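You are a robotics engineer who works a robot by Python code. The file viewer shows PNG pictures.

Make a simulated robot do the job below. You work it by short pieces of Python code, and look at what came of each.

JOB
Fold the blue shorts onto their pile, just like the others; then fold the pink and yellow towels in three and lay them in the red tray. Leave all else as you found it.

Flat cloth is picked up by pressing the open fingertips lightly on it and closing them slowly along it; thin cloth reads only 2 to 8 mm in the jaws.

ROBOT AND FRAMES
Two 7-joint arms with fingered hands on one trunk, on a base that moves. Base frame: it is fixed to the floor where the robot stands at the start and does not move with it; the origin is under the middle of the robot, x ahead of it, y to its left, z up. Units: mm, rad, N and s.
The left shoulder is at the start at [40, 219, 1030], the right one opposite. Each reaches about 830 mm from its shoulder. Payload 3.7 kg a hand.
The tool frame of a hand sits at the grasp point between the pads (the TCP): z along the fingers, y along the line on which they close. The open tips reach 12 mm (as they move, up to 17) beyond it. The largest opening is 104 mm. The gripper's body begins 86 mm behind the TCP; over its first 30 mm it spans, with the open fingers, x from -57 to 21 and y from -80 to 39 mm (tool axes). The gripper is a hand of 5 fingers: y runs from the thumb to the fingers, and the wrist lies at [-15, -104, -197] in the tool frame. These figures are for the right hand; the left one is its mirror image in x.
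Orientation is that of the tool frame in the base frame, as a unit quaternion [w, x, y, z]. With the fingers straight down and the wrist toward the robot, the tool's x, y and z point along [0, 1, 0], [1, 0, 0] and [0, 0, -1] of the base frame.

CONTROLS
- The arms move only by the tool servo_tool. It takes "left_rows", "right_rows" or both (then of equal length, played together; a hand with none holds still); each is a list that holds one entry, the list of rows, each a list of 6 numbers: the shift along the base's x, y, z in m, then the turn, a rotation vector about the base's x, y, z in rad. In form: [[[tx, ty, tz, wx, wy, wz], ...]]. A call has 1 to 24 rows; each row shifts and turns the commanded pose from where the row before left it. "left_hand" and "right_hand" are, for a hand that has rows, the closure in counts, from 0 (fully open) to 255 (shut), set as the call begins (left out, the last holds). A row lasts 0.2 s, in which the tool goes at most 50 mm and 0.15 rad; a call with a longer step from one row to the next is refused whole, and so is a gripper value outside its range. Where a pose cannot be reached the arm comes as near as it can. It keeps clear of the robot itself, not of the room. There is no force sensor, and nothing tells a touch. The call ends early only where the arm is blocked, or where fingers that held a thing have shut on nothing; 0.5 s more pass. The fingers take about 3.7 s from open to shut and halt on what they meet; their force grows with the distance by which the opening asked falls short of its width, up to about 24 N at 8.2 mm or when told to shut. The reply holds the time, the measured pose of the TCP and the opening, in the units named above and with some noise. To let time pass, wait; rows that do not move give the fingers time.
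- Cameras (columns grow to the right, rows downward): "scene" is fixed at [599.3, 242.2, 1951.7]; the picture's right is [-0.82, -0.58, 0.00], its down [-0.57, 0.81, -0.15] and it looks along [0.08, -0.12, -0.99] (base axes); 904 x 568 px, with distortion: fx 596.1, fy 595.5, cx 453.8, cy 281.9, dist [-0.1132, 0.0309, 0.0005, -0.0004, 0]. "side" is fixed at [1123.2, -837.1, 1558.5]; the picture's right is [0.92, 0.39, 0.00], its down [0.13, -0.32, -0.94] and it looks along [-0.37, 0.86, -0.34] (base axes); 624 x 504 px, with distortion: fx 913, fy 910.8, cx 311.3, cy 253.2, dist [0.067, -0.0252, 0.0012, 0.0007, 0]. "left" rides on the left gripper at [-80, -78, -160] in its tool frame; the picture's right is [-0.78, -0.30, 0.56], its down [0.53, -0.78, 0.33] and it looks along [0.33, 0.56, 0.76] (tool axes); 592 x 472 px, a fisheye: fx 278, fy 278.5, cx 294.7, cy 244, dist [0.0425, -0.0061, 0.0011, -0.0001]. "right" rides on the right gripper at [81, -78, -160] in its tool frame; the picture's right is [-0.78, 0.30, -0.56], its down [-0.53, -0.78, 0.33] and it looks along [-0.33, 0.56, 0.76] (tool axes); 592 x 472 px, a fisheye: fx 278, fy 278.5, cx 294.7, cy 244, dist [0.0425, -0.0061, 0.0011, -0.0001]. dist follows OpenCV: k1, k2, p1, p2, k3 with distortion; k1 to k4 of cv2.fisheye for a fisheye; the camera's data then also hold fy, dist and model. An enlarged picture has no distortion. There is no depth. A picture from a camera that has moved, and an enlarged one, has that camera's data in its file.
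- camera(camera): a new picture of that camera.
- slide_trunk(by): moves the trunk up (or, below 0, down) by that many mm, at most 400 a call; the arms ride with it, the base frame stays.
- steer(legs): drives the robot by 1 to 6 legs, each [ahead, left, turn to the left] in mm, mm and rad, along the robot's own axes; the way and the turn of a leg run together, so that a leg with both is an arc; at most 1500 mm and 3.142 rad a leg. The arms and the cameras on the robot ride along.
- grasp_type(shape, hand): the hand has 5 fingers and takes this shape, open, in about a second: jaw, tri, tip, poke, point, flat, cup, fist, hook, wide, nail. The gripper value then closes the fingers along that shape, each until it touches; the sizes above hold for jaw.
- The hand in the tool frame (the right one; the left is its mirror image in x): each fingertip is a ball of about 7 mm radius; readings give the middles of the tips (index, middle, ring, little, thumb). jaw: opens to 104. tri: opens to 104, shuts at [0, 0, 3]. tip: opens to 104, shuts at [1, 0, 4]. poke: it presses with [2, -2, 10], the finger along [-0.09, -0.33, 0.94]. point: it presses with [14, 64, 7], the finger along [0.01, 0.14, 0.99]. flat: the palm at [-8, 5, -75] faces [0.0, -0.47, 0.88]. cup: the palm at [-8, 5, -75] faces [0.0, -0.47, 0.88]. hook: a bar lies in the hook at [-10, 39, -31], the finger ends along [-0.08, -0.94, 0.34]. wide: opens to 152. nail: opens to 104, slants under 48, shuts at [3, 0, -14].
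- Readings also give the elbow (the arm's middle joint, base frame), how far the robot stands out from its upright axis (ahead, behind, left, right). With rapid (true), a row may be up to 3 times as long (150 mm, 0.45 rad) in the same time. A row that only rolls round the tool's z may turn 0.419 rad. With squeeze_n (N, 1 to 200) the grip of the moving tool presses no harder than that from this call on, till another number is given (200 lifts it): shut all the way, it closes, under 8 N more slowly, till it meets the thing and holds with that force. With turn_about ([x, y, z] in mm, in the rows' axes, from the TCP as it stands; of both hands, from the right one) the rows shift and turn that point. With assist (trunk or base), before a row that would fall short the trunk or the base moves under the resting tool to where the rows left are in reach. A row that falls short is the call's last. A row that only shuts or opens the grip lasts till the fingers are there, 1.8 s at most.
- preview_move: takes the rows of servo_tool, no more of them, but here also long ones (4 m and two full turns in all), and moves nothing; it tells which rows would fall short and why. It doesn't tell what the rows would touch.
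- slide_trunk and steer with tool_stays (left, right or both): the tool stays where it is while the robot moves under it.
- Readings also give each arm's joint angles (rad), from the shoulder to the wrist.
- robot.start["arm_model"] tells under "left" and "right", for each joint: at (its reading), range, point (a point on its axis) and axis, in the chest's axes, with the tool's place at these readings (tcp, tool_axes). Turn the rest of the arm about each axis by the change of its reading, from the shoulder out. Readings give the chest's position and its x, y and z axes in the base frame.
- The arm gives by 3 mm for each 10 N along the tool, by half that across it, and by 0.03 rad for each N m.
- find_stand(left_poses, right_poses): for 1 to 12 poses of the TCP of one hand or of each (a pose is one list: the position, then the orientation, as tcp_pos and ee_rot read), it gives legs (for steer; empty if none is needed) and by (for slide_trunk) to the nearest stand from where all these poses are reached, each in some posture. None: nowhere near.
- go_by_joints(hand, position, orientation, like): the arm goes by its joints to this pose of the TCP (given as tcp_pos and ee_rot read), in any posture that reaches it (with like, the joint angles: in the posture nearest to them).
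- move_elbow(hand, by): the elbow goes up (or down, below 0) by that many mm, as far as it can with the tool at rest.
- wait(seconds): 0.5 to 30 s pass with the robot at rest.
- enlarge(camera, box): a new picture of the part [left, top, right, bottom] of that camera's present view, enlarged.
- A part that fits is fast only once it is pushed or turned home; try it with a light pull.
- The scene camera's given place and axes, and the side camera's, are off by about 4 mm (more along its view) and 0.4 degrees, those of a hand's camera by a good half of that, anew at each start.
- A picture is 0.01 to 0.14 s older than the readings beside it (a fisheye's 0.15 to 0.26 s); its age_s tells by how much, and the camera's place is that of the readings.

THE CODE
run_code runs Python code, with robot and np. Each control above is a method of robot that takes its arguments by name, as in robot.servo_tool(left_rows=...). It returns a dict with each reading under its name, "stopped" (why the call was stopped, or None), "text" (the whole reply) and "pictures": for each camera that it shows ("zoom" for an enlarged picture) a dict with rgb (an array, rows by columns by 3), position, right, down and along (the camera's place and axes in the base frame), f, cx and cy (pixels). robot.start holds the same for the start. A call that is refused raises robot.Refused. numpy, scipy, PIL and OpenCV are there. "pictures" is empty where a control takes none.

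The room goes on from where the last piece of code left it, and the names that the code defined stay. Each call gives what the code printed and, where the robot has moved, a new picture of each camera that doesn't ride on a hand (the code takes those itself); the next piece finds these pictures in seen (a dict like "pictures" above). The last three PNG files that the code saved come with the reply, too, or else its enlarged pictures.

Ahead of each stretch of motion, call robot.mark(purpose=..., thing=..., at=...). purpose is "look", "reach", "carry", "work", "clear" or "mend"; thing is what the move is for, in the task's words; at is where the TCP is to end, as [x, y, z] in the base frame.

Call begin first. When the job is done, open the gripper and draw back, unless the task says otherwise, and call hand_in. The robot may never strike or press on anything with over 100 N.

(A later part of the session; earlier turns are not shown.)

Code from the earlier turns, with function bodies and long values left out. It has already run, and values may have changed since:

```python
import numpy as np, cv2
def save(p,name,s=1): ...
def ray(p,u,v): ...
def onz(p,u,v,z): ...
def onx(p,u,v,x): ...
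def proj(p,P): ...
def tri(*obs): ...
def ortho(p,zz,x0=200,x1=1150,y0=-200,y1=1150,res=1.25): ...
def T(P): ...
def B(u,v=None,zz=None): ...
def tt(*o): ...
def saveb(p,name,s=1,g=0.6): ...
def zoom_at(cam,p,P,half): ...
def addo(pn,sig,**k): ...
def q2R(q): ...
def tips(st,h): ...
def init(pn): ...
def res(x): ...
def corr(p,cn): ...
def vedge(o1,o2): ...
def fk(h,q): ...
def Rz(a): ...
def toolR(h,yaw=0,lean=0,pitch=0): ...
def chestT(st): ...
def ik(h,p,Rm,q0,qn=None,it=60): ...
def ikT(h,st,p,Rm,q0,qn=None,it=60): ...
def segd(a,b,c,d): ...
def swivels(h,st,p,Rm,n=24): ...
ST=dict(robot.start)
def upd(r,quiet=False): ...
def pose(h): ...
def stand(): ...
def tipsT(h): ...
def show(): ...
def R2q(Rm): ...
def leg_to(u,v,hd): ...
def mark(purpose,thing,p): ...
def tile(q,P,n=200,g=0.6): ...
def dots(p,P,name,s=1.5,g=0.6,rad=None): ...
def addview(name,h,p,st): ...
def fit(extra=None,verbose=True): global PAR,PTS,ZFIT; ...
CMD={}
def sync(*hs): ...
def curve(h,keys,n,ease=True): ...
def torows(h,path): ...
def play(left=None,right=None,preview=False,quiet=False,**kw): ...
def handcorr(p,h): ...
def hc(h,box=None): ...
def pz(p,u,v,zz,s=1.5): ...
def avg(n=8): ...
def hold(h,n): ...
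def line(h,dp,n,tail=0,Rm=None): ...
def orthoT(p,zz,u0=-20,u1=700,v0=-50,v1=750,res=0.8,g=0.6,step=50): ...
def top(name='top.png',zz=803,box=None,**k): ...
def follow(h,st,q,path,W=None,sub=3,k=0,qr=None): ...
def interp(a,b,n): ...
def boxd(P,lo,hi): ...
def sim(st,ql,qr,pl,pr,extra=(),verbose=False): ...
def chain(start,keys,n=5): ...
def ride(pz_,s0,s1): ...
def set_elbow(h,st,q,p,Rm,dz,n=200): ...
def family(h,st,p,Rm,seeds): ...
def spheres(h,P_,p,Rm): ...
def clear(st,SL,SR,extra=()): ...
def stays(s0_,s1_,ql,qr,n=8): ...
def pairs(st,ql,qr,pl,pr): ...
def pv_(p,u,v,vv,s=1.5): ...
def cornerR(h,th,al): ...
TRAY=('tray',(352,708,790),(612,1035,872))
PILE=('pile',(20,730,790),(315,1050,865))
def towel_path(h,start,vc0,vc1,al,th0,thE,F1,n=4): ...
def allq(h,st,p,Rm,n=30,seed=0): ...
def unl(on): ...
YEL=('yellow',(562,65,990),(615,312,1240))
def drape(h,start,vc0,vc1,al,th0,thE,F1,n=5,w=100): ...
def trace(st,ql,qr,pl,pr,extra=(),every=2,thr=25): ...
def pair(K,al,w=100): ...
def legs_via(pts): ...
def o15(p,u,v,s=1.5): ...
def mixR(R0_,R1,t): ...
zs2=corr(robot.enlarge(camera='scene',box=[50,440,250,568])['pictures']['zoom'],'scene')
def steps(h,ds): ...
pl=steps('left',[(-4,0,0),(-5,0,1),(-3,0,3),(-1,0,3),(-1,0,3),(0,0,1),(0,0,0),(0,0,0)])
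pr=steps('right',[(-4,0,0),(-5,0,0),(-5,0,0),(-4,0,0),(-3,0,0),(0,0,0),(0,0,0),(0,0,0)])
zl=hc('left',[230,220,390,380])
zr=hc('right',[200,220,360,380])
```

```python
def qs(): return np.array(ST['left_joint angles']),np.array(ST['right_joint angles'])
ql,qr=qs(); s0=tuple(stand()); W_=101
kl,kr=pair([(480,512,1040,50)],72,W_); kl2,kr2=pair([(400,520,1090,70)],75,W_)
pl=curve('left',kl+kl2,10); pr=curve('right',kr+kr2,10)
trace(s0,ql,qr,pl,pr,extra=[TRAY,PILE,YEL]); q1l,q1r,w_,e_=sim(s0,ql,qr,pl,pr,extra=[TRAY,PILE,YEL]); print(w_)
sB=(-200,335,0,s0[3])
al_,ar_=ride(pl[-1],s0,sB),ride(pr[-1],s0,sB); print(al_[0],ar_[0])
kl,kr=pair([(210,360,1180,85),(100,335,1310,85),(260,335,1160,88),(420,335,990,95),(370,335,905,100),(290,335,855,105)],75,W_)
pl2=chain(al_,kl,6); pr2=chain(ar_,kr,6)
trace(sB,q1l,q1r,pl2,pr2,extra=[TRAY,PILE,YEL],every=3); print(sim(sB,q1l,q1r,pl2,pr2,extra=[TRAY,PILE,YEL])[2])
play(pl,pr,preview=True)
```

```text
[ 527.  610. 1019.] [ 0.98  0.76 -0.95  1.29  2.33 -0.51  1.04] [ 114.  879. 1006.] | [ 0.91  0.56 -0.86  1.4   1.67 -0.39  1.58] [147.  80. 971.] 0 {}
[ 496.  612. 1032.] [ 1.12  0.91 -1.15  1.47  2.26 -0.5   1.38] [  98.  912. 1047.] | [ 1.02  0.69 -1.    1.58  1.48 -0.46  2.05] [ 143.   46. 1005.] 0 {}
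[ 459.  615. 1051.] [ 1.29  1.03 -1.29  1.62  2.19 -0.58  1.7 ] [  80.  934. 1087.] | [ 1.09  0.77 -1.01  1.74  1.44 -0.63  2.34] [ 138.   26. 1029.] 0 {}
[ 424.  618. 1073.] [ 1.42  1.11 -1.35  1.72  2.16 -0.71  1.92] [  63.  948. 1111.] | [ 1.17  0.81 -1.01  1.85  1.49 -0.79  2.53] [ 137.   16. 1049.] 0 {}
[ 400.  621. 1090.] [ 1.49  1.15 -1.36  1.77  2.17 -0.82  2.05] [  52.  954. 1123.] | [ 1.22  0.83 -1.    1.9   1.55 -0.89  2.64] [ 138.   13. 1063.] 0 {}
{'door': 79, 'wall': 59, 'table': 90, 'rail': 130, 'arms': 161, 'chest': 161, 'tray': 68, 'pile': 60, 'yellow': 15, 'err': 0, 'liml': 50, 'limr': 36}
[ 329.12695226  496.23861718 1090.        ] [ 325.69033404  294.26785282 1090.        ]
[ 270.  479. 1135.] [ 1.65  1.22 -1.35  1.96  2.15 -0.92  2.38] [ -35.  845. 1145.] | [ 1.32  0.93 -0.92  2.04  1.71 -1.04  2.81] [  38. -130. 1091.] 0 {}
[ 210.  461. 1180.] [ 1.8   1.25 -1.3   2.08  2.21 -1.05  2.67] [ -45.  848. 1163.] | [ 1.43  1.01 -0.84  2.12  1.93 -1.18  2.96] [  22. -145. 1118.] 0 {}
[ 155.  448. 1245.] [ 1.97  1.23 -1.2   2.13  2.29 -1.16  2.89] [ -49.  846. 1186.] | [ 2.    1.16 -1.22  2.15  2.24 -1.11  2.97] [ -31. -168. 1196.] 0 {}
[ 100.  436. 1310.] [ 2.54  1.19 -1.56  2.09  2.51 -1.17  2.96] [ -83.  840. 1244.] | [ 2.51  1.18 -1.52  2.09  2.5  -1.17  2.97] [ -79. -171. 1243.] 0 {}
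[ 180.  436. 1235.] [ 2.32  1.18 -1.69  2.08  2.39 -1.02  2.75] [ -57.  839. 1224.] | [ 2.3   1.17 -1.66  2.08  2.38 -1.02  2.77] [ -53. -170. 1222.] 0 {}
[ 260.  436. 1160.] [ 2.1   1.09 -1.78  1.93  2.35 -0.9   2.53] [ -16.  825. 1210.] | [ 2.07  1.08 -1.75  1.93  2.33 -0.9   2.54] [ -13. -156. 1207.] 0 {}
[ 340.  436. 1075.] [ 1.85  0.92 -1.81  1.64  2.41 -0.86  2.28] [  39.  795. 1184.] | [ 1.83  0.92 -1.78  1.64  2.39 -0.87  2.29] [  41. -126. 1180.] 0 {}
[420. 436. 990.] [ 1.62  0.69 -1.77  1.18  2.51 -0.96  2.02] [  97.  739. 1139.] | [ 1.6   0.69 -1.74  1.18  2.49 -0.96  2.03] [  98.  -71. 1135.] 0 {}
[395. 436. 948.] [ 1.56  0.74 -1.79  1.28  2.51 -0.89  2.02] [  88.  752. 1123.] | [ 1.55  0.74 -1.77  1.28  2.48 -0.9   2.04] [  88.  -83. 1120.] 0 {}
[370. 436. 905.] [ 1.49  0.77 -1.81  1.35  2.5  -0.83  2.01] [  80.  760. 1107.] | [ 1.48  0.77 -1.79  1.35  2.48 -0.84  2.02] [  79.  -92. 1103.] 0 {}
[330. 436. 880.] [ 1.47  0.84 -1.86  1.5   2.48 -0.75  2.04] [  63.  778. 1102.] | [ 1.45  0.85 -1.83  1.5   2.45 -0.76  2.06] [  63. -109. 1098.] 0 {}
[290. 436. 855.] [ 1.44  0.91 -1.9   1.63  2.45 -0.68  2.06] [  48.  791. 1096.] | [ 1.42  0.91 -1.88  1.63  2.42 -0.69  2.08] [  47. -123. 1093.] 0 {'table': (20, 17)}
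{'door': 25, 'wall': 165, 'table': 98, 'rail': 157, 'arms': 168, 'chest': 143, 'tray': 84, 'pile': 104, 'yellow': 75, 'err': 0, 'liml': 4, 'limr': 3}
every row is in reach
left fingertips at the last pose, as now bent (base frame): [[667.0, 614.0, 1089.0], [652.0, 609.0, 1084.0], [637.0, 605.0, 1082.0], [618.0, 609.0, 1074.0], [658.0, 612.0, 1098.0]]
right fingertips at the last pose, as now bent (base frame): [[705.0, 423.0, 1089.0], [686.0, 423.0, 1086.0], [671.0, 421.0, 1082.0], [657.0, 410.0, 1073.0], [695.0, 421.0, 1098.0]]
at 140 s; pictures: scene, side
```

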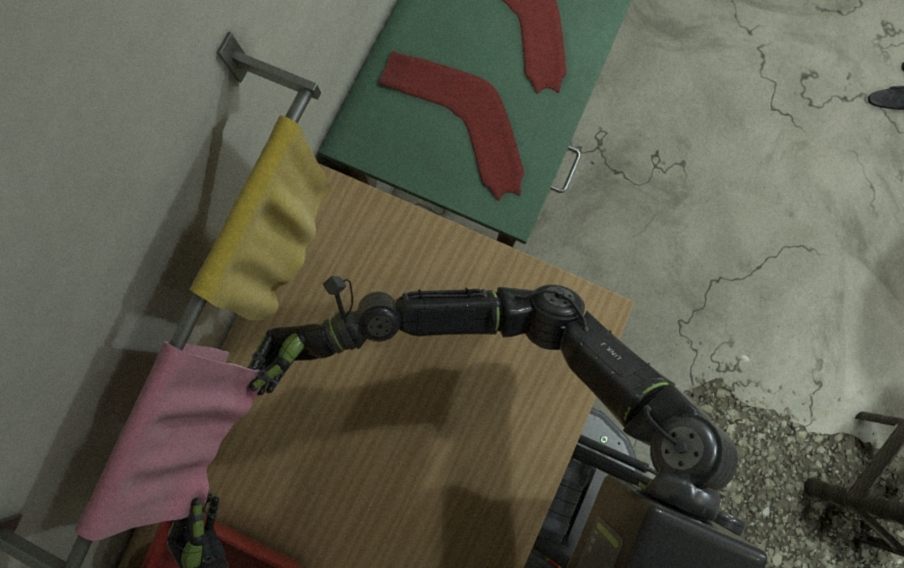

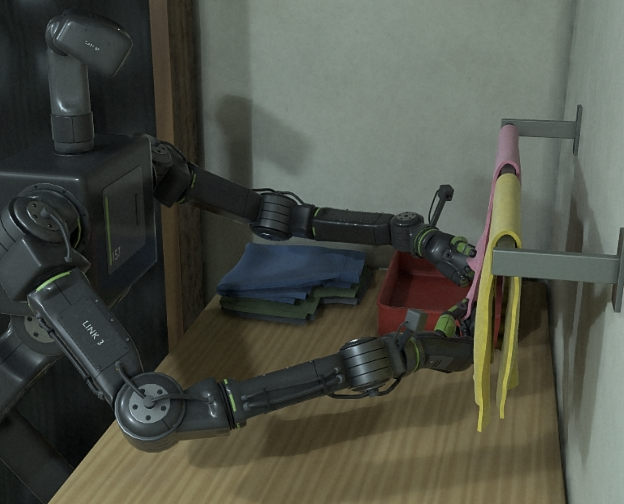

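```python
kl,kr=pair([(480,510,1040,50)],72,W_); kl2,kr2=pair([(400,510,1090,68)],75,W_)
pl=curve('left',kl+kl2,10); pr=curve('right',kr+kr2,10)
q1l,q1r,w_,e_=sim(s0,ql,qr,pl,pr,extra=[TRAY,PILE,YEL])
sB=(-200,322,0,s0[3])
a,b=q1l,q1r
for t in np.linspace(0,1,7)[1:]:
    st=tuple(np.array(s0)*(1-t)+np.array(sB)*t); a,b,w_,e_=sim(st,a,b,[pl[-1]],[pr[-1]],extra=[TRAY,PILE,YEL]); print(a.round(2),b.round(2),e_,w_['door'],w_['err'])
kl,kr=pair([(210,480,1180,80),(100,335,1310,85),(260,335,1160,88),(420,335,990,95),(370,335,905,100),(290,335,855,105)],75,W_)
pl2=chain(pl[-1],kl,6); pr2=chain(pr[-1],kr,6)
trace(sB,a,b,pl2,pr2,extra=[TRAY,PILE,YEL],every=3); print(sim(sB,a,b,pl2,pr2,extra=[TRAY,PILE,YEL])[2])
```

```text
[ 1.48  1.15 -1.35  1.71  2.2  -0.82  1.97] [ 1.23  0.78 -1.01  1.86  1.51 -0.87  2.62] (array([  42.,  931., 1121.]), array([ 135.,    2., 1061.])) 76 0
[ 1.46  1.14 -1.33  1.63  2.25 -0.88  1.88] [ 1.25  0.7  -1.04  1.8   1.47 -0.87  2.64] (array([  32.,  909., 1120.]), array([ 138.,   -0., 1061.])) 75 0
[ 1.46  1.13 -1.31  1.53  2.29 -0.94  1.81] [ 1.28  0.62 -1.06  1.73  1.44 -0.87  2.65] (array([  24.,  886., 1118.]), array([ 1.390e+02, -1.000e+00,  1.061e+03])) 72 0
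[ 1.45  1.12 -1.3   1.43  2.32 -1.    1.74] [ 1.3   0.54 -1.07  1.66  1.42 -0.86  2.65] (array([  17.,  861., 1118.]), array([ 139.,   -2., 1063.])) 76 0
[ 1.45  1.1  -1.28  1.31  2.35 -1.07  1.68] [ 1.31  0.46 -1.09  1.57  1.4  -0.86  2.64] (array([  13.,  835., 1117.]), array([ 138.,   -2., 1065.])) 86 0
[ 1.46  1.06 -1.27  1.19  2.36 -1.15  1.61] [ 1.33  0.39 -1.1   1.48  1.39 -0.85  2.62] (array([  10.,  808., 1117.]), array([ 1.340e+02, -1.000e+00,  1.068e+03])) 102 0
[ 305.  596. 1135.] [ 1.56  1.32 -1.27  1.6   2.35 -1.16  1.93] [ -62.  843. 1135.] | [ 1.12  0.3  -0.67  1.86  1.18 -1.35  2.88] [ 123.   19. 1011.] 0 {}
[ 210.  581. 1180.] [ 1.68  1.5  -1.2   1.88  2.39 -1.27  2.22] [-121.  855. 1142.] | [ 0.95 -0.13 -0.23  2.09  0.97 -1.98  2.89] [107. 148. 965.] 24 {'door': (7, 5)}
[ 155.  508. 1245.] [ 1.85  1.4  -1.08  2.05  2.38 -1.3   2.65] [ -95.  850. 1159.] | [ 1.14  0.13 -0.09  2.08  1.4  -1.99  2.98] [ 134.   64. 1016.] 66 {'door': (13, 5)}
[ 100.  436. 1310.] [ 2.51  1.22 -1.52  2.08  2.51 -1.21  2.94] [ -86.  831. 1234.] | [-1.13  2.36 -2.55  2.47 -2.84 -1.48  2.98] [  29. -130. 1237.] 613 {}
[ 180.  436. 1235.] [ 2.29  1.21 -1.66  2.07  2.39 -1.06  2.73] [ -62.  830. 1216.] | [-1.13  1.62 -2.55  2.49 -2.84 -1.63  2.98] [-162. -215. 1147.] 554 {}
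[ 260.  436. 1160.] [ 2.08  1.12 -1.75  1.92  2.35 -0.93  2.5 ] [ -21.  817. 1203.] | [-1.13  0.7  -2.55  2.49 -2.78 -1.36  2.98] [-394.  -93. 1039.] 529 {}
[ 340.  436. 1075.] [ 1.84  0.95 -1.79  1.63  2.41 -0.89  2.26] [  34.  787. 1180.] | [-0.7  -0.37 -0.26  2.46  0.68 -0.69  1.65] [-335.  223.  894.] 329 {}
[420. 436. 990.] [ 1.61  0.71 -1.75  1.17  2.51 -0.99  2.  ] [  94.  731. 1137.] | [-0.12  0.29  0.12  1.68  1.39 -0.84  1.58] [-177.    8.  827.] 348 {'table': (-26, 34)}
[395. 436. 948.] [ 1.55  0.76 -1.78  1.27  2.51 -0.92  2.  ] [  84.  744. 1121.] | [ 1.93 -0.26  2.55  1.29 -1.5  -1.46  0.98] [ 135.  172. 1225.] 0 {}
[370. 436. 905.] [ 1.48  0.79 -1.8   1.34  2.5  -0.86  1.99] [  75.  753. 1105.] | [ 1.87 -0.28  2.55  1.36 -1.47 -1.46  0.9 ] [ 139.  178. 1206.] 0 {}
[330. 436. 880.] [ 1.46  0.87 -1.84  1.49  2.48 -0.78  2.02] [  57.  770. 1100.] | [ 1.86 -0.32  2.55  1.51 -1.44 -1.48  0.8 ] [ 136.  191. 1202.] 0 {}
[290. 436. 855.] [ 1.42  0.93 -1.88  1.62  2.45 -0.71  2.04] [  41.  784. 1095.] | [ 1.83 -0.35  2.55  1.64 -1.41 -1.49  0.71] [ 135.  202. 1193.] 0 {'table': (20, 17)}
{'door': 7, 'wall': 158, 'table': -26, 'rail': 157, 'arms': 112, 'chest': -48, 'tray': 84, 'pile': 104, 'yellow': 75, 'err': -1056, 'liml': 6, 'limr': 2}
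at 140 s; pictures: none, as the robot has not moved
```

```python
kl,kr=pair([(480,514,1040,50)],72,W_); kl2,kr2=pair([(410,526,1085,66)],75,W_)
pl=curve('left',kl+kl2,9); pr=curve('right',kr+kr2,9)
print(sim(s0,ql,qr,pl,pr,extra=[TRAY,PILE,YEL])[2:])
mark('carry','pink towel',(100,335,1310))
r=play(pl,pr)
hl=hc('left'); hr=hc('right')
saveb(hl,'hl.png',1.3,0.8); saveb(hr,'hr.png',1.3,0.8)
```

```text
({'door': 79, 'wall': 60, 'table': 91, 'rail': 131, 'arms': 161, 'chest': 162, 'tray': 69, 'pile': 61, 'yellow': 16, 'err': 0, 'liml': 50, 'limr': 40}, (array([  52.,  953., 1117.]), array([ 141.,   17., 1057.])))
t 142.6 stand [-1.2630e+02  4.5080e+02  1.0000e+00  1.1303e+03]
  left tcp [ 409.8  626.6 1084.8] w 0.0 elbow [  52.  954. 1113.] q [ 1.4   1.17 -1.28  1.77  2.14 -0.79  1.98]
  right tcp [ 410.1  424.2 1084.7] w 0.0 elbow [ 141.   16. 1053.] q [ 1.18  0.8  -0.98  1.91  1.46 -0.85  2.62]
    left off cmd [-0.2 -0.4 -0.2] [ 0.4 -0.  -0. ]
    right off cmd [ 0.1 -0.8 -0.3] [-0.  -0.2 -0.2]
at 143 s; pictures: scene, side, hl.png, hr.png
```

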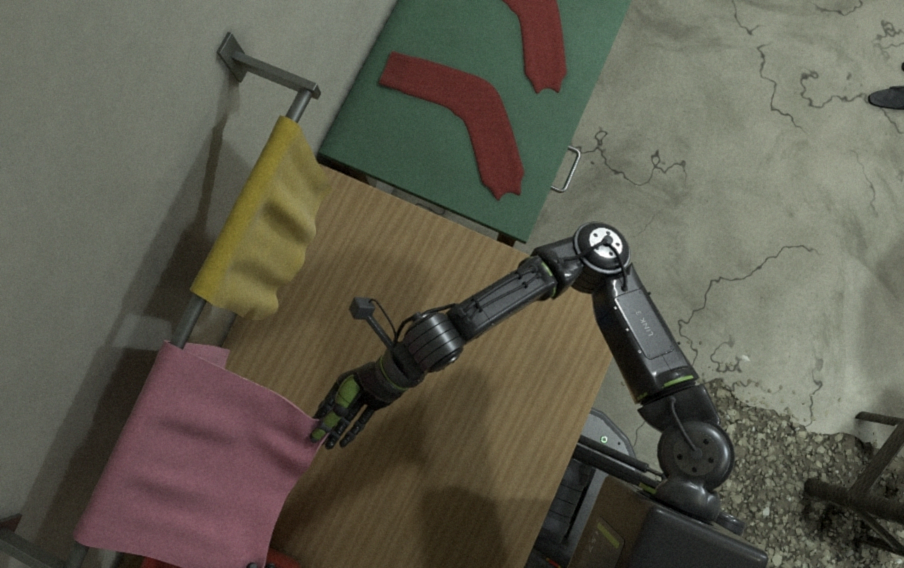

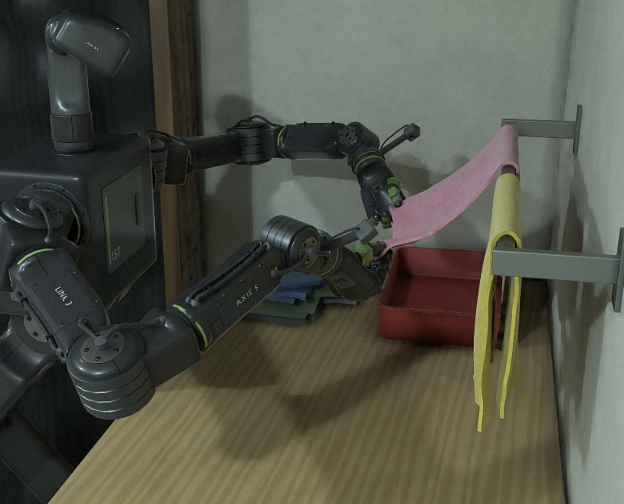

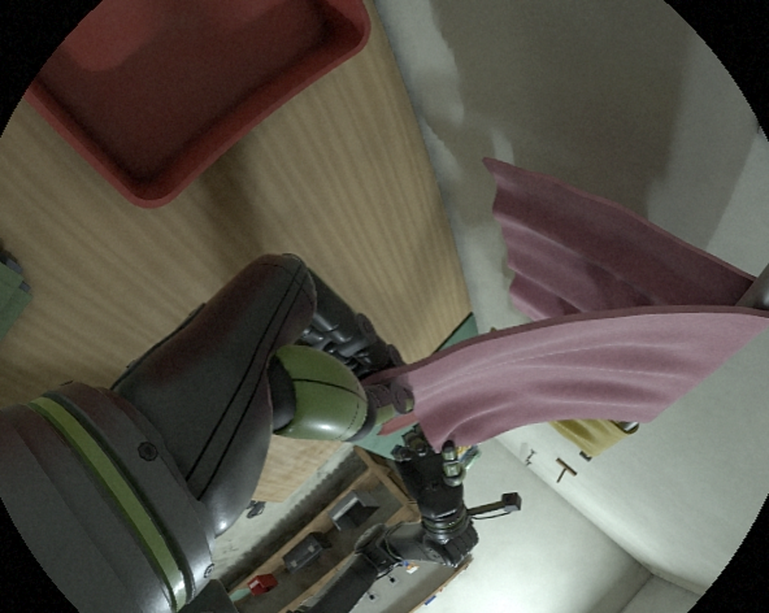

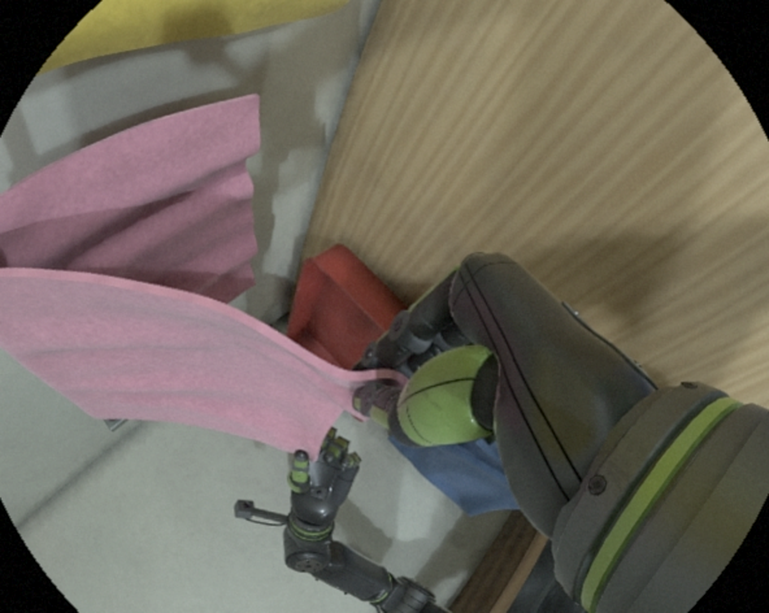

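```python
leg=leg_to(-200,326,0); print(leg)
r=upd(robot.steer(legs=[leg])); sync()
print(CMD['left'][0],CMD['right'][0])
```

```text
[-74.75251035351056, -124.15279609496379, -0.01701378228062375]
t 144.6 stand [-1.9430e+02  3.2300e+02 -2.0000e-01  1.1304e+03]
  left tcp [ 337.1  493.7 1086. ] w 0.0 elbow [ -16.  827. 1113.] q [ 1.4   1.17 -1.28  1.77  2.14 -0.79  1.98]
  right tcp [ 334.1  292.  1085.2] w 0.0 elbow [  59. -111. 1053.] q [ 1.18  0.8  -0.98  1.9   1.47 -0.85  2.62]
[ 337.08621188  493.65067179 1086.        ] [ 334.05839131  292.02395654 1085.2       ]
at 145 s; pictures: scene, side
```

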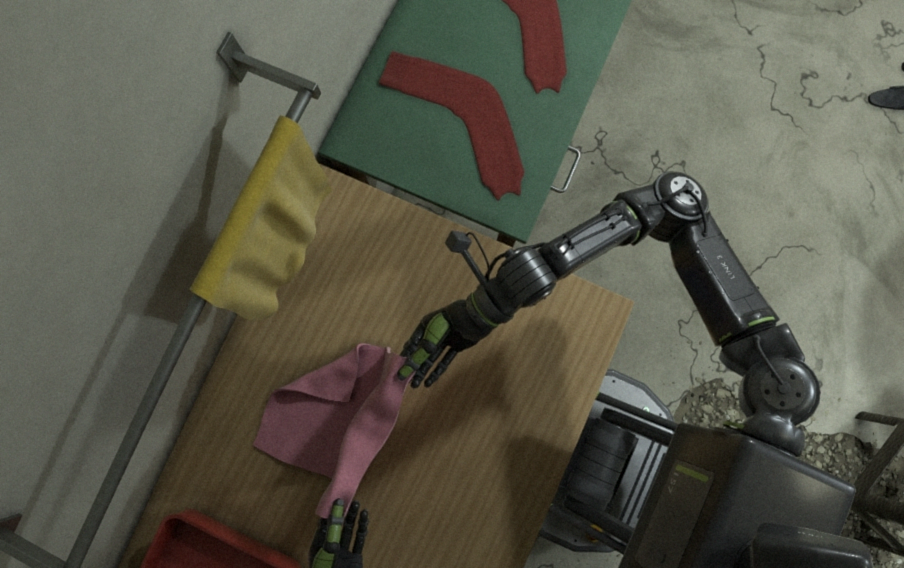

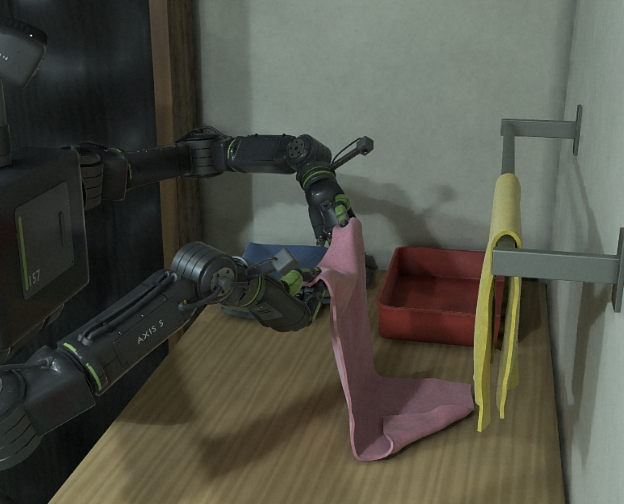

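```python
ql,qr=qs(); s0=tuple(stand()); W_=103
kl,kr=pair([(240,362,1215,72),(105,335,1315,75)],75,W_)
pl=curve('left',kl,14); pr=curve('right',kr,14)
trace(s0,ql,qr,pl,pr,extra=[TRAY,PILE,YEL]); print(sim(s0,ql,qr,pl,pr,extra=[TRAY,PILE,YEL])[2:])
play(pl,pr,preview=True);
```

```text
[ 321.  488. 1114.] [ 1.47  1.2  -1.27  1.84  2.13 -0.83  2.09] [ -21.  830. 1124.] | [ 1.23  0.83 -0.95  1.96  1.51 -0.91  2.68] [  61. -121. 1066.] 0 {}
[ 294.  479. 1153.] [ 1.57  1.23 -1.25  1.92  2.11 -0.89  2.26] [ -28.  833. 1138.] | [ 1.31  0.87 -0.9   2.01  1.6  -1.    2.75] [  56. -130. 1087.] 0 {}
[ 258.  470. 1196.] [ 1.68  1.25 -1.21  1.99  2.12 -0.98  2.44] [ -36.  835. 1152.] | [ 1.41  0.91 -0.84  2.06  1.71 -1.1   2.84] [  49. -139. 1110.] 0 {}
[ 216.  459. 1237.] [ 1.8   1.25 -1.15  2.06  2.16 -1.07  2.61] [ -42.  837. 1166.] | [ 1.52  0.95 -0.77  2.11  1.83 -1.2   2.94] [  41. -147. 1134.] 0 {}
[ 172.  450. 1272.] [ 1.92  1.25 -1.09  2.11  2.21 -1.15  2.77] [ -47.  836. 1180.] | [ 1.94  1.1  -1.1   2.14  2.08 -1.08  2.95] [ -11. -173. 1196.] 0 {}
[ 133.  443. 1299.] [ 2.02  1.24 -1.04  2.13  2.27 -1.21  2.9 ] [ -49.  835. 1193.] | [ 2.25  1.16 -1.31  2.16  2.26 -1.07  2.95] [ -48. -181. 1225.] 0 {}
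[ 105.  438. 1315.] [ 2.21  1.24 -1.15  2.15  2.34 -1.21  2.96] [ -62.  835. 1210.] | [ 2.47  1.19 -1.45  2.16  2.37 -1.09  2.96] [ -73. -184. 1239.] 0 {}
({'door': 37, 'wall': 176, 'table': 215, 'rail': 220, 'arms': 168, 'chest': 142, 'tray': 231, 'pile': 190, 'yellow': 211, 'err': 0, 'liml': 4, 'limr': 4}, (array([ -62.,  835., 1210.]), array([ -73., -184., 1239.])))
every row is in reach
left fingertips at the last pose, as now bent (base frame): [[411.0, 380.0, 1313.0], [396.0, 373.0, 1309.0], [381.0, 370.0, 1308.0], [362.0, 374.0, 1302.0], [404.0, 378.0, 1323.0]]
right fingertips at the last pose, as now bent (base frame): [[451.0, 184.0, 1313.0], [431.0, 183.0, 1312.0], [416.0, 181.0, 1309.0], [402.0, 170.0, 1301.0], [442.0, 182.0, 1322.0]]
at 147 s; pictures: scene, side
```

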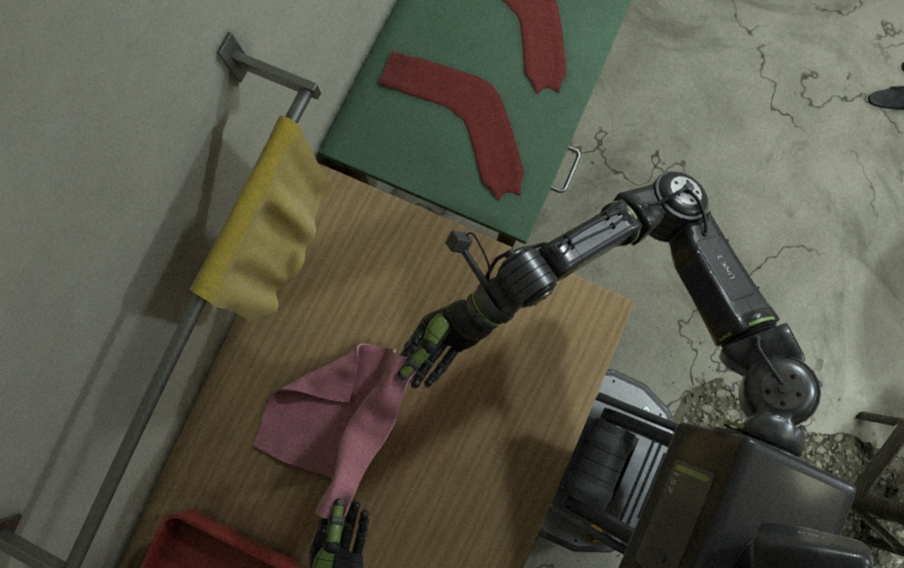

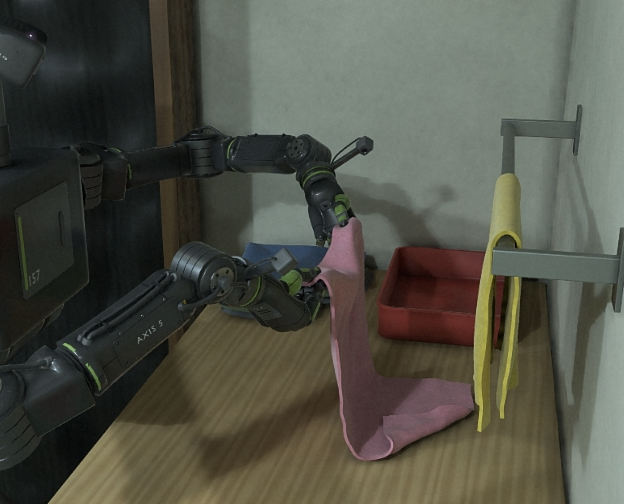

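```python
zs=corr(robot.enlarge(camera='scene',box=[230,320,480,550])['pictures']['zoom'],'scene'); saveb(zs,'zs.png',1.3,0.7)
zl=hc('left',[200,200,420,420]); zr=hc('right',[170,200,390,420])
saveb(zl,'zl.png',1,0.7); saveb(zr,'zr.png',1,0.7)
```

```text
at 147 s; pictures: zs.png, zl.png, zr.png
```

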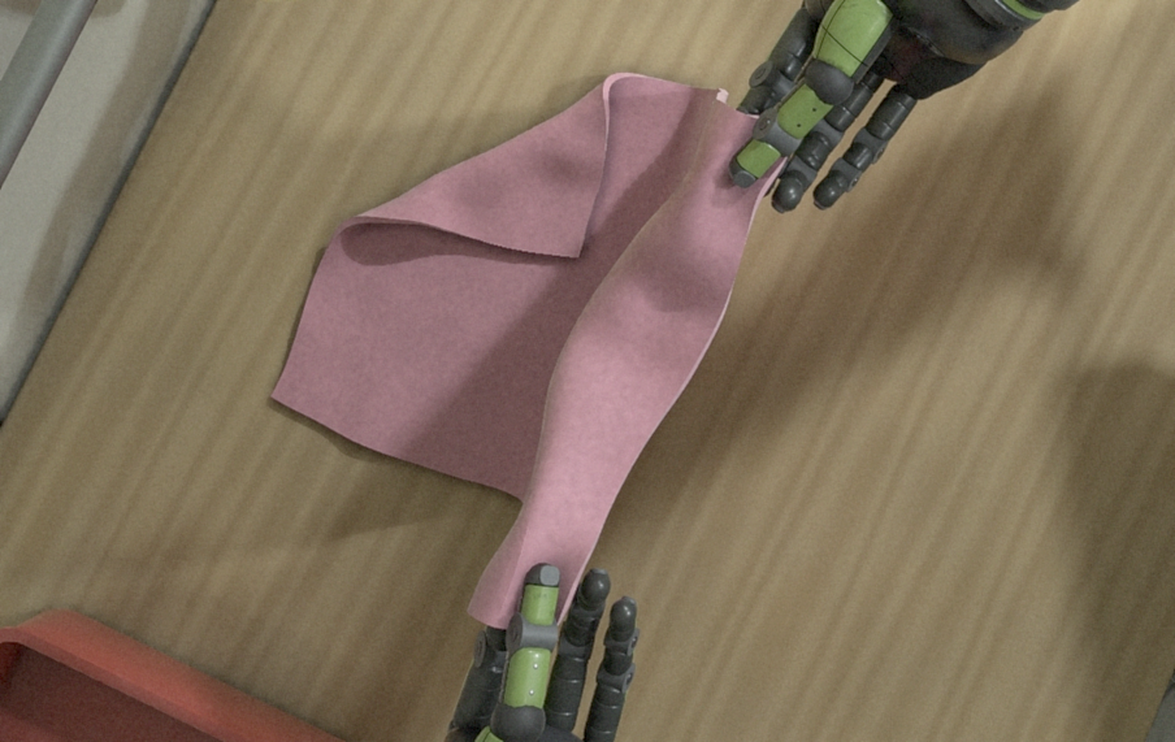

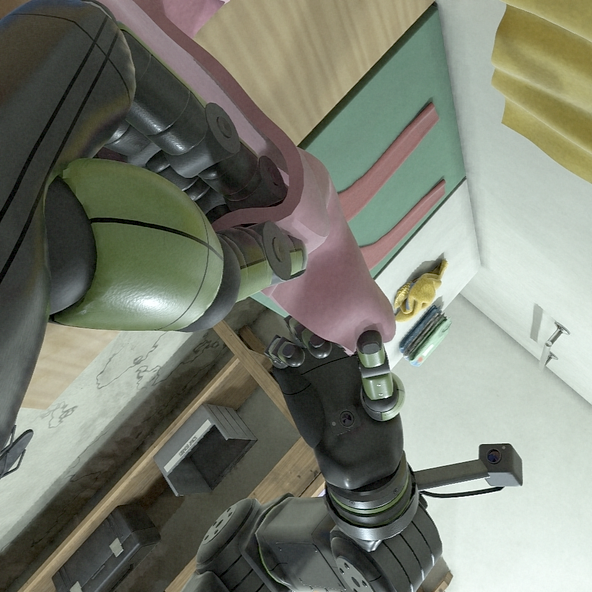

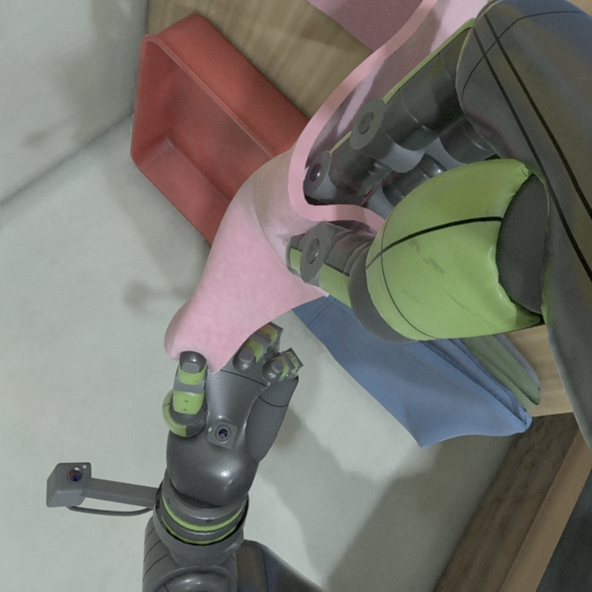

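```python
W_=102
kl,kr=pair([(240,362,1215,72),(105,335,1315,75)],75,W_)
pl=curve('left',kl,14); pr=curve('right',kr,14)
r=play(pl,pr)
pS=corr(robot.camera(camera='side')['pictures']['side'],'side'); saveb(pS,'side.png',1.5,0.7)
```

```text
t 151.3 stand [-1.9430e+02  3.2300e+02 -2.0000e-01  1.1308e+03]
  left tcp [ 105.8  437.5 1314.4] w 0.0 elbow [ -51.  833. 1204.] q [ 2.09  1.21 -1.01  2.14  2.29 -1.24  3.  ]
  right tcp [ 106.   233.2 1314.8] w 0.0 elbow [ -57. -181. 1226.] q [ 2.26  1.17 -1.22  2.15  2.3  -1.14  3.  ]
    left off cmd [ 0.8  0.5 -0.6] [ 0. -0. -0.]
    right off cmd [ 1.   0.2 -0.2] [ 0.2 -0.2  0.1]
at 152 s; pictures: scene, side, side.png
```

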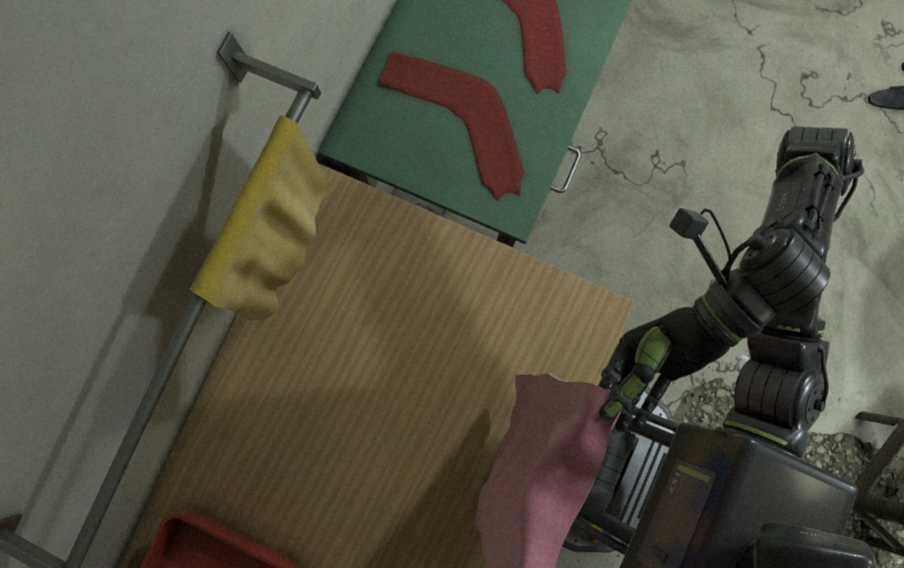

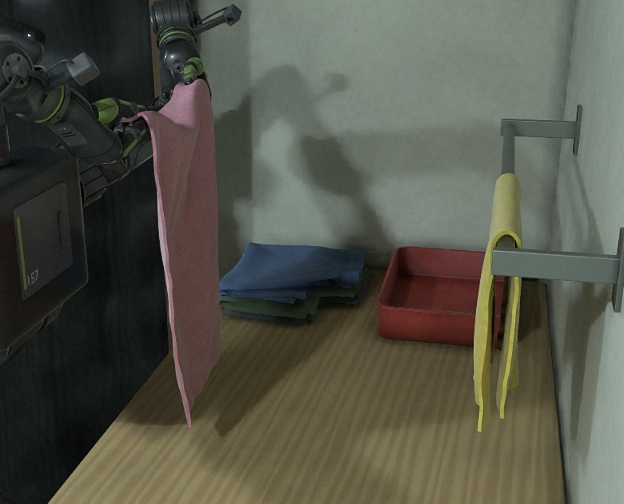

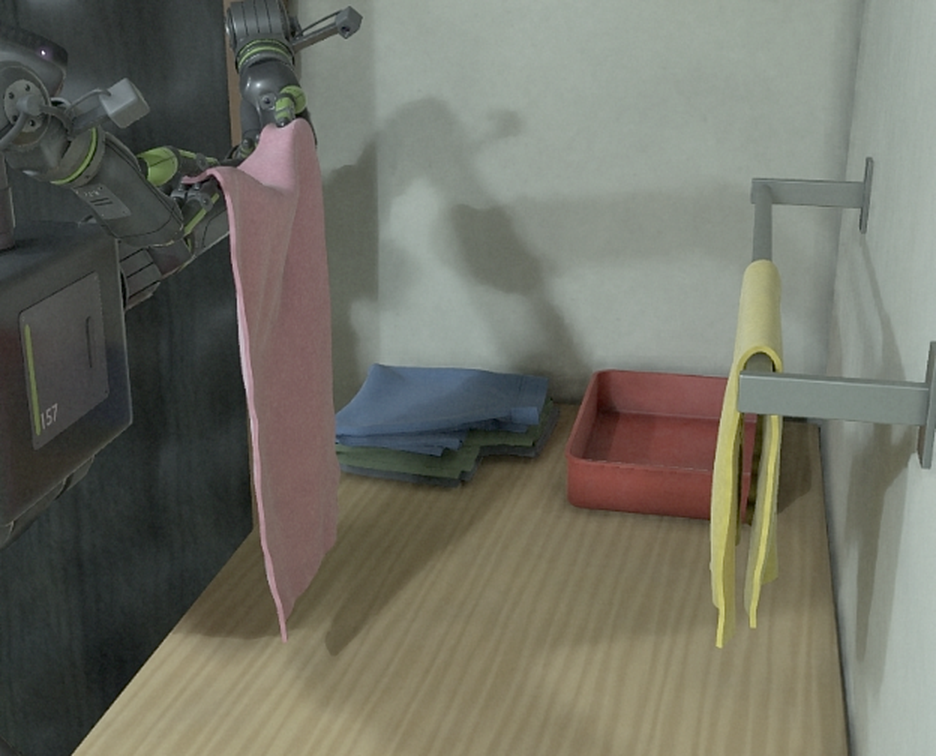

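```python
pS=corr(robot.camera(camera='side')['pictures']['side'],'side'); pC=corr(robot.camera(camera='scene')['pictures']['scene'],'scene')
z1=corr(robot.enlarge(camera='side',box=[120,300,280,460])['pictures']['zoom'],'side'); saveb(z1,'z1.png',1,0.6)
z2=corr(robot.enlarge(camera='scene',box=[440,340,680,568])['pictures']['zoom'],'scene'); saveb(z2,'z2.png',1,0.6)
z3=corr(robot.enlarge(camera='side',box=[90,40,250,200])['pictures']['zoom'],'side'); saveb(z3,'z3.png',1,0.6)
print(z1['rgb'].shape,z2['rgb'].shape)
```

```text
(503, 624, 3) (571, 904, 3)
at 154 s; pictures: z1.png, z2.png, z3.png
```

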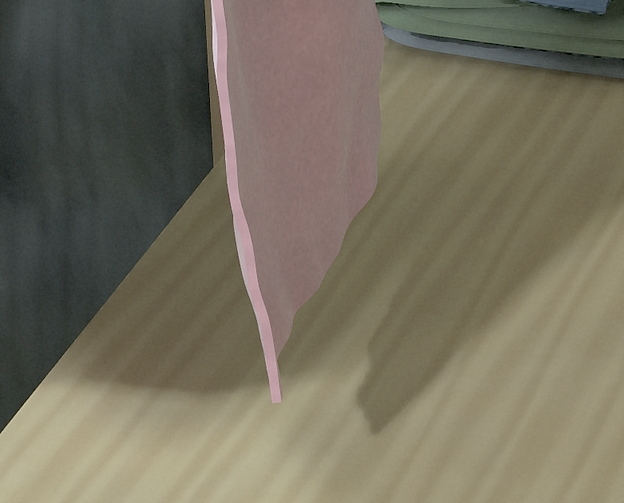

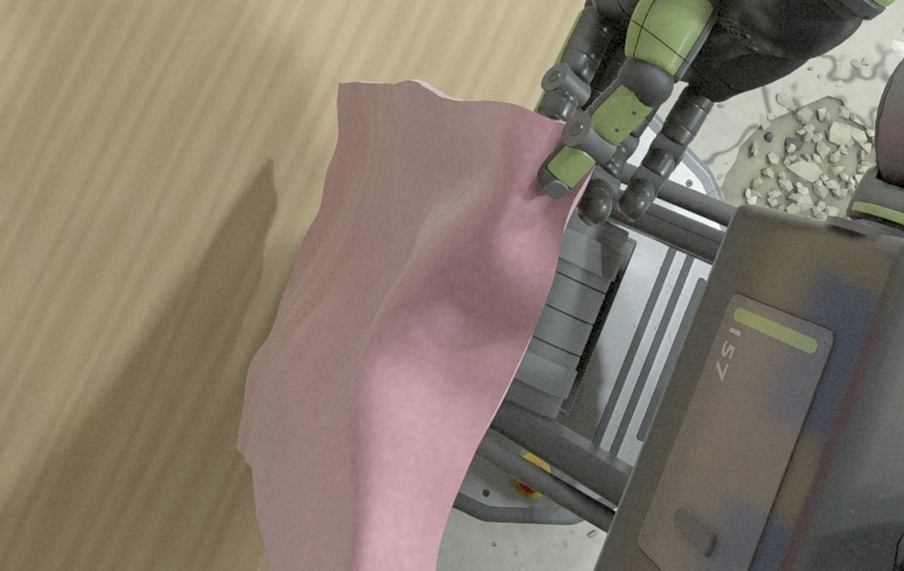

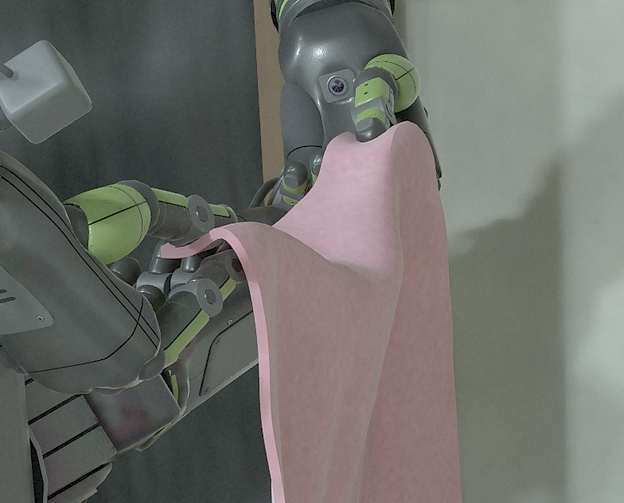

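```python
print('R bottom',tt((z1,277,402),(z2,339,83)))
print('L bottom',tt((z1,376,190),(z2,238,449)))
E=[(160,252),(190,250),(215,235),(235,236),(252,265),(262,330),(268,420),(276,500)]
P=np.array([pv_(z3,a,b,212,1) for a,b in E]); print(P)
E2=[(219,10),(232,180),(250,280),(277,402)]
P2=np.array([pv_(z1,a,b,214,1) for a,b in E2]); print(P2)
A=np.vstack([P,P2]); print(np.linalg.norm(np.diff(A,axis=0),axis=1).sum())
```

```text
R bottom (array([157., 220., 855.]), [1.0, 1.0])
L bottom (array([115., 502., 822.]), [0.5, 0.5])
[[  88.8  212.  1310.7]
 [ 102.1  212.  1312.1]
 [ 113.6  212.  1318.9]
 [ 122.3  212.  1318.8]
 [ 129.   212.  1307. ]
 [ 131.7  212.  1279.8]
 [ 131.9  212.  1241.1]
 [ 133.4  212.  1206.1]]
[[ 140.7  214.  1054.9]
 [ 142.3  214.   971.5]
 [ 148.3  214.   921.2]
 [ 158.2  214.   858.5]]
499.0078807734893
at 154 s; pictures: none, as the robot has not moved
```

```python
ql,qr=qs(); s0=tuple(stand())
K=[(92,335,1285,72),(98,335,1261,72),(145,335,1237,75),(290,335,1098,84),(440,335,950,90)]
kl,kr=pair(K,75,W_)
pl=curve('left',kl[:2],4,ease=False); pr=curve('right',kr[:2],4,ease=False)
sv=dict(CMD); CMD['left'],CMD['right']=pl[-1],pr[-1]
pl+=curve('left',kl[2:],19); pr+=curve('right',kr[2:],19); CMD.update(sv)
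trace(s0,ql,qr,pl,pr,extra=[TRAY,PILE,YEL]); print(sim(s0,ql,qr,pl,pr,extra=[TRAY,PILE,YEL])[2:])
play(pl,pr,preview=True);
```

```text
[  92.  437. 1289.] [ 2.09  1.32 -1.04  2.28  2.3  -1.16  2.96] [ -75.  844. 1188.] | [ 2.42  1.26 -1.41  2.29  2.32 -1.03  2.98] [ -82. -194. 1220.] 0 {'door': (25, 5)}
[  98.  437. 1261.] [ 2.03  1.38 -1.07  2.35  2.27 -1.09  2.92] [ -87.  849. 1175.] | [ 2.35  1.31 -1.41  2.37  2.26 -0.98  2.97] [ -85. -198. 1205.] 0 {'door': (16, 5)}
[ 126.  437. 1248.] [ 1.97  1.35 -1.12  2.3   2.23 -1.06  2.87] [ -76.  846. 1174.] | [ 2.28  1.28 -1.46  2.32  2.22 -0.95  2.91] [ -74. -196. 1204.] 0 {'door': (21, 5)}
[ 161.  437. 1225.] [ 1.89  1.32 -1.18  2.25  2.18 -1.03  2.8 ] [ -62.  843. 1170.] | [ 2.19  1.25 -1.52  2.27  2.18 -0.91  2.83] [ -59. -192. 1202.] 0 {}
[ 201.  437. 1191.] [ 1.8   1.27 -1.25  2.18  2.13 -0.98  2.71] [ -46.  839. 1163.] | [ 2.09  1.21 -1.59  2.2   2.15 -0.85  2.74] [ -42. -187. 1196.] 0 {}
[ 242.  437. 1148.] [ 1.69  1.22 -1.32  2.08  2.1  -0.93  2.6 ] [ -26.  832. 1152.] | [ 1.97  1.15 -1.65  2.1   2.14 -0.79  2.62] [ -19. -179. 1187.] 0 {}
[ 286.  437. 1102.] [ 1.6   1.13 -1.38  1.94  2.09 -0.9   2.49] [-1.00e+00  8.20e+02  1.14e+03] | [ 1.85  1.07 -1.69  1.95  2.16 -0.76  2.49] [   8. -166. 1175.] 0 {}
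[ 330.  437. 1059.] [ 1.51  1.03 -1.41  1.76  2.11 -0.89  2.35] [  26.  803. 1125.] | [ 1.73  0.97 -1.69  1.78  2.22 -0.75  2.34] [  37. -149. 1159.] 0 {}
[ 370.  437. 1020.] [ 1.44  0.92 -1.42  1.57  2.15 -0.9   2.23] [  53.  782. 1108.] | [ 1.62  0.87 -1.67  1.58  2.28 -0.77  2.2 ] [  64. -127. 1139.] 0 {}
[404. 437. 986.] [ 1.39  0.82 -1.41  1.37  2.19 -0.94  2.11] [  75.  758. 1092.] | [ 1.53  0.77 -1.65  1.38  2.33 -0.82  2.08] [  86. -104. 1120.] 0 {}
[430. 437. 960.] [ 1.35  0.72 -1.4   1.18  2.22 -0.98  2.01] [  93.  735. 1080.] | [ 1.47  0.68 -1.62  1.2   2.37 -0.87  1.98] [ 103.  -81. 1104.] 0 {}
({'door': 16, 'wall': 164, 'table': 182, 'rail': 174, 'arms': 170, 'chest': 117, 'tray': 153, 'pile': 144, 'yellow': 62, 'err': 0, 'liml': 2, 'limr': 2}, (array([ 100.,  724., 1075.]), array([ 109.,  -71., 1098.])))
every row is in reach
left fingertips at the last pose, as now bent (base frame): [[740.0, 442.0, 946.0], [725.0, 436.0, 947.0], [709.0, 433.0, 950.0], [690.0, 436.0, 949.0], [735.0, 441.0, 958.0]]
right fingertips at the last pose, as now bent (base frame): [[779.0, 249.0, 946.0], [760.0, 248.0, 950.0], [745.0, 246.0, 951.0], [729.0, 235.0, 948.0], [773.0, 247.0, 957.0]]
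at 154 s; pictures: scene, side
```

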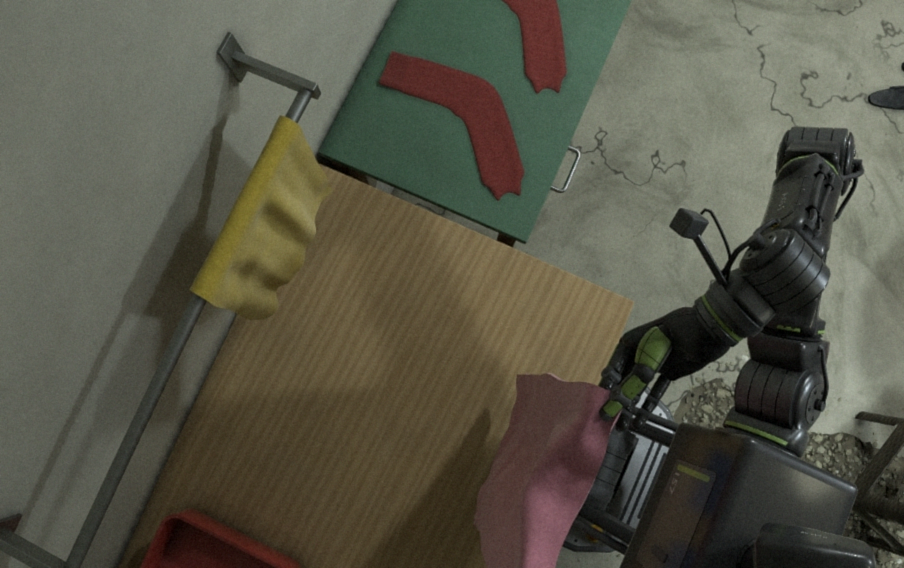

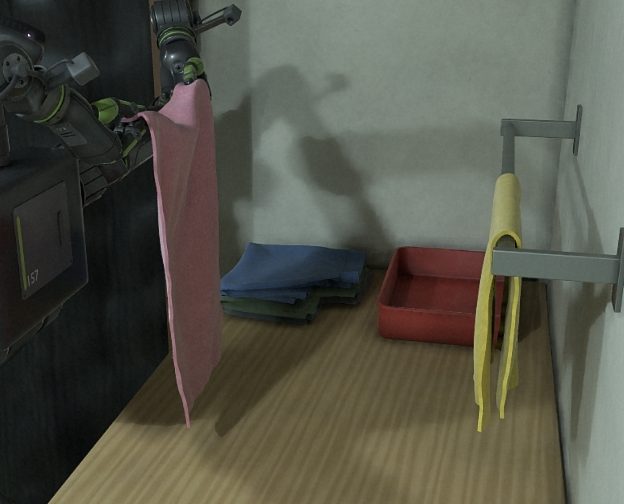

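```python
VC=326
K=[(104,330,1290,72),(108,VC,1263,72),(150,VC,1243,74),(205,VC,1197,78)]
kl,kr=pair(K,75,W_)
pl=curve('left',kl,10); pr=curve('right',kr,10)
print(sim(s0,ql,qr,pl,pr,extra=[TRAY,PILE,YEL])[2:])
mark('work','pink towel',(335,VC,855))
r=play(pl,pr)
z1=corr(robot.enlarge(camera='side',box=[150,300,350,480])['pictures']['zoom'],'side'); saveb(z1,'z1.png',1,0.6)
```

```text
({'door': 25, 'wall': 169, 'table': 300, 'rail': 331, 'arms': 170, 'chest': 129, 'tray': 384, 'pile': 239, 'yellow': 316, 'err': 0, 'liml': 2, 'limr': 2}, (array([ -34.,  834., 1165.]), array([ -42., -188., 1190.])))
t 156.2 stand [-1.9430e+02  3.2300e+02 -2.0000e-01  1.1308e+03]
  left tcp [ 205.3  428.6 1196.6] w 0.0 elbow [ -32.  833. 1161.] q [ 1.74  1.21 -1.18  2.15  2.09 -1.01  2.75]
  right tcp [ 205.6  224.  1196.4] w 0.0 elbow [ -40. -186. 1181.] q [ 1.94  1.21 -1.41  2.15  2.13 -0.93  2.71]
    left off cmd [ 0.3  0.6 -0.4] [ 0.2  0.1 -0.2]
    right off cmd [ 0.6 -0.  -0.6] [-0.1 -0.3  0.2]
at 157 s; pictures: scene, side, z1.png
```

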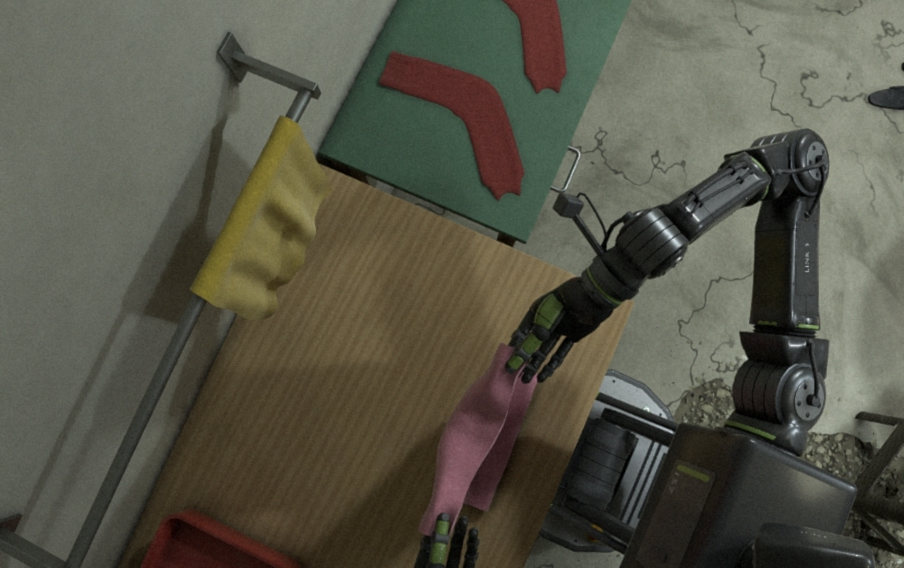

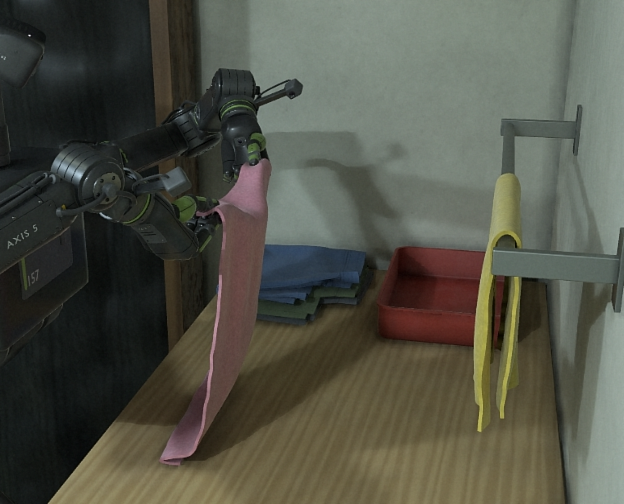

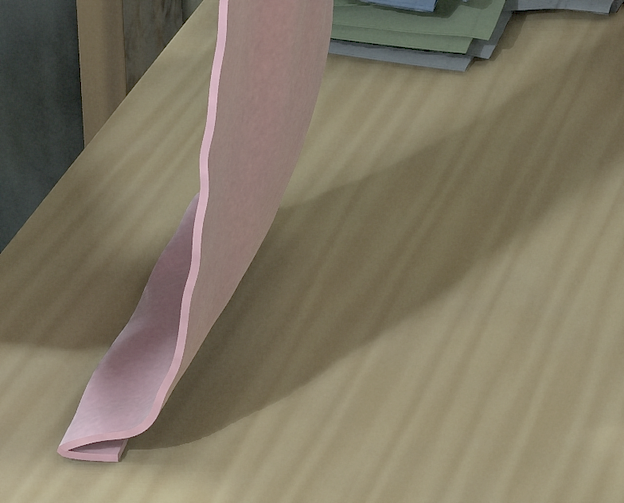

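```python
print('tip',pz(z1,120,459,801,1),'fold',pz(z1,59,453,805,1), 'bend', pv_(z1,150,430,205,1), pv_(z1,182,340,205,1), pv_(z1,205,180,205,1), pv_(z1,222,10,205,1))
z2=corr(robot.enlarge(camera='scene',box=[400,330,600,540])['pictures']['zoom'],'scene'); saveb(z2,'z2.png',1,0.6)
hl=hc('left'); hr=hc('right')
saveb(hl,'hl.png',1.5,0.7); saveb(hr,'hr.png',1.5,0.7)
```

```text
tip [146.9 205.4 801. ] fold [115.8 198.3 805. ] bend [164.6 205.  821.2] [184.4 205.  877.4] [200.4 205.  970.8] [ 212.7  205.  1064.3]
at 158 s; pictures: z2.png, hl.png, hr.png
```

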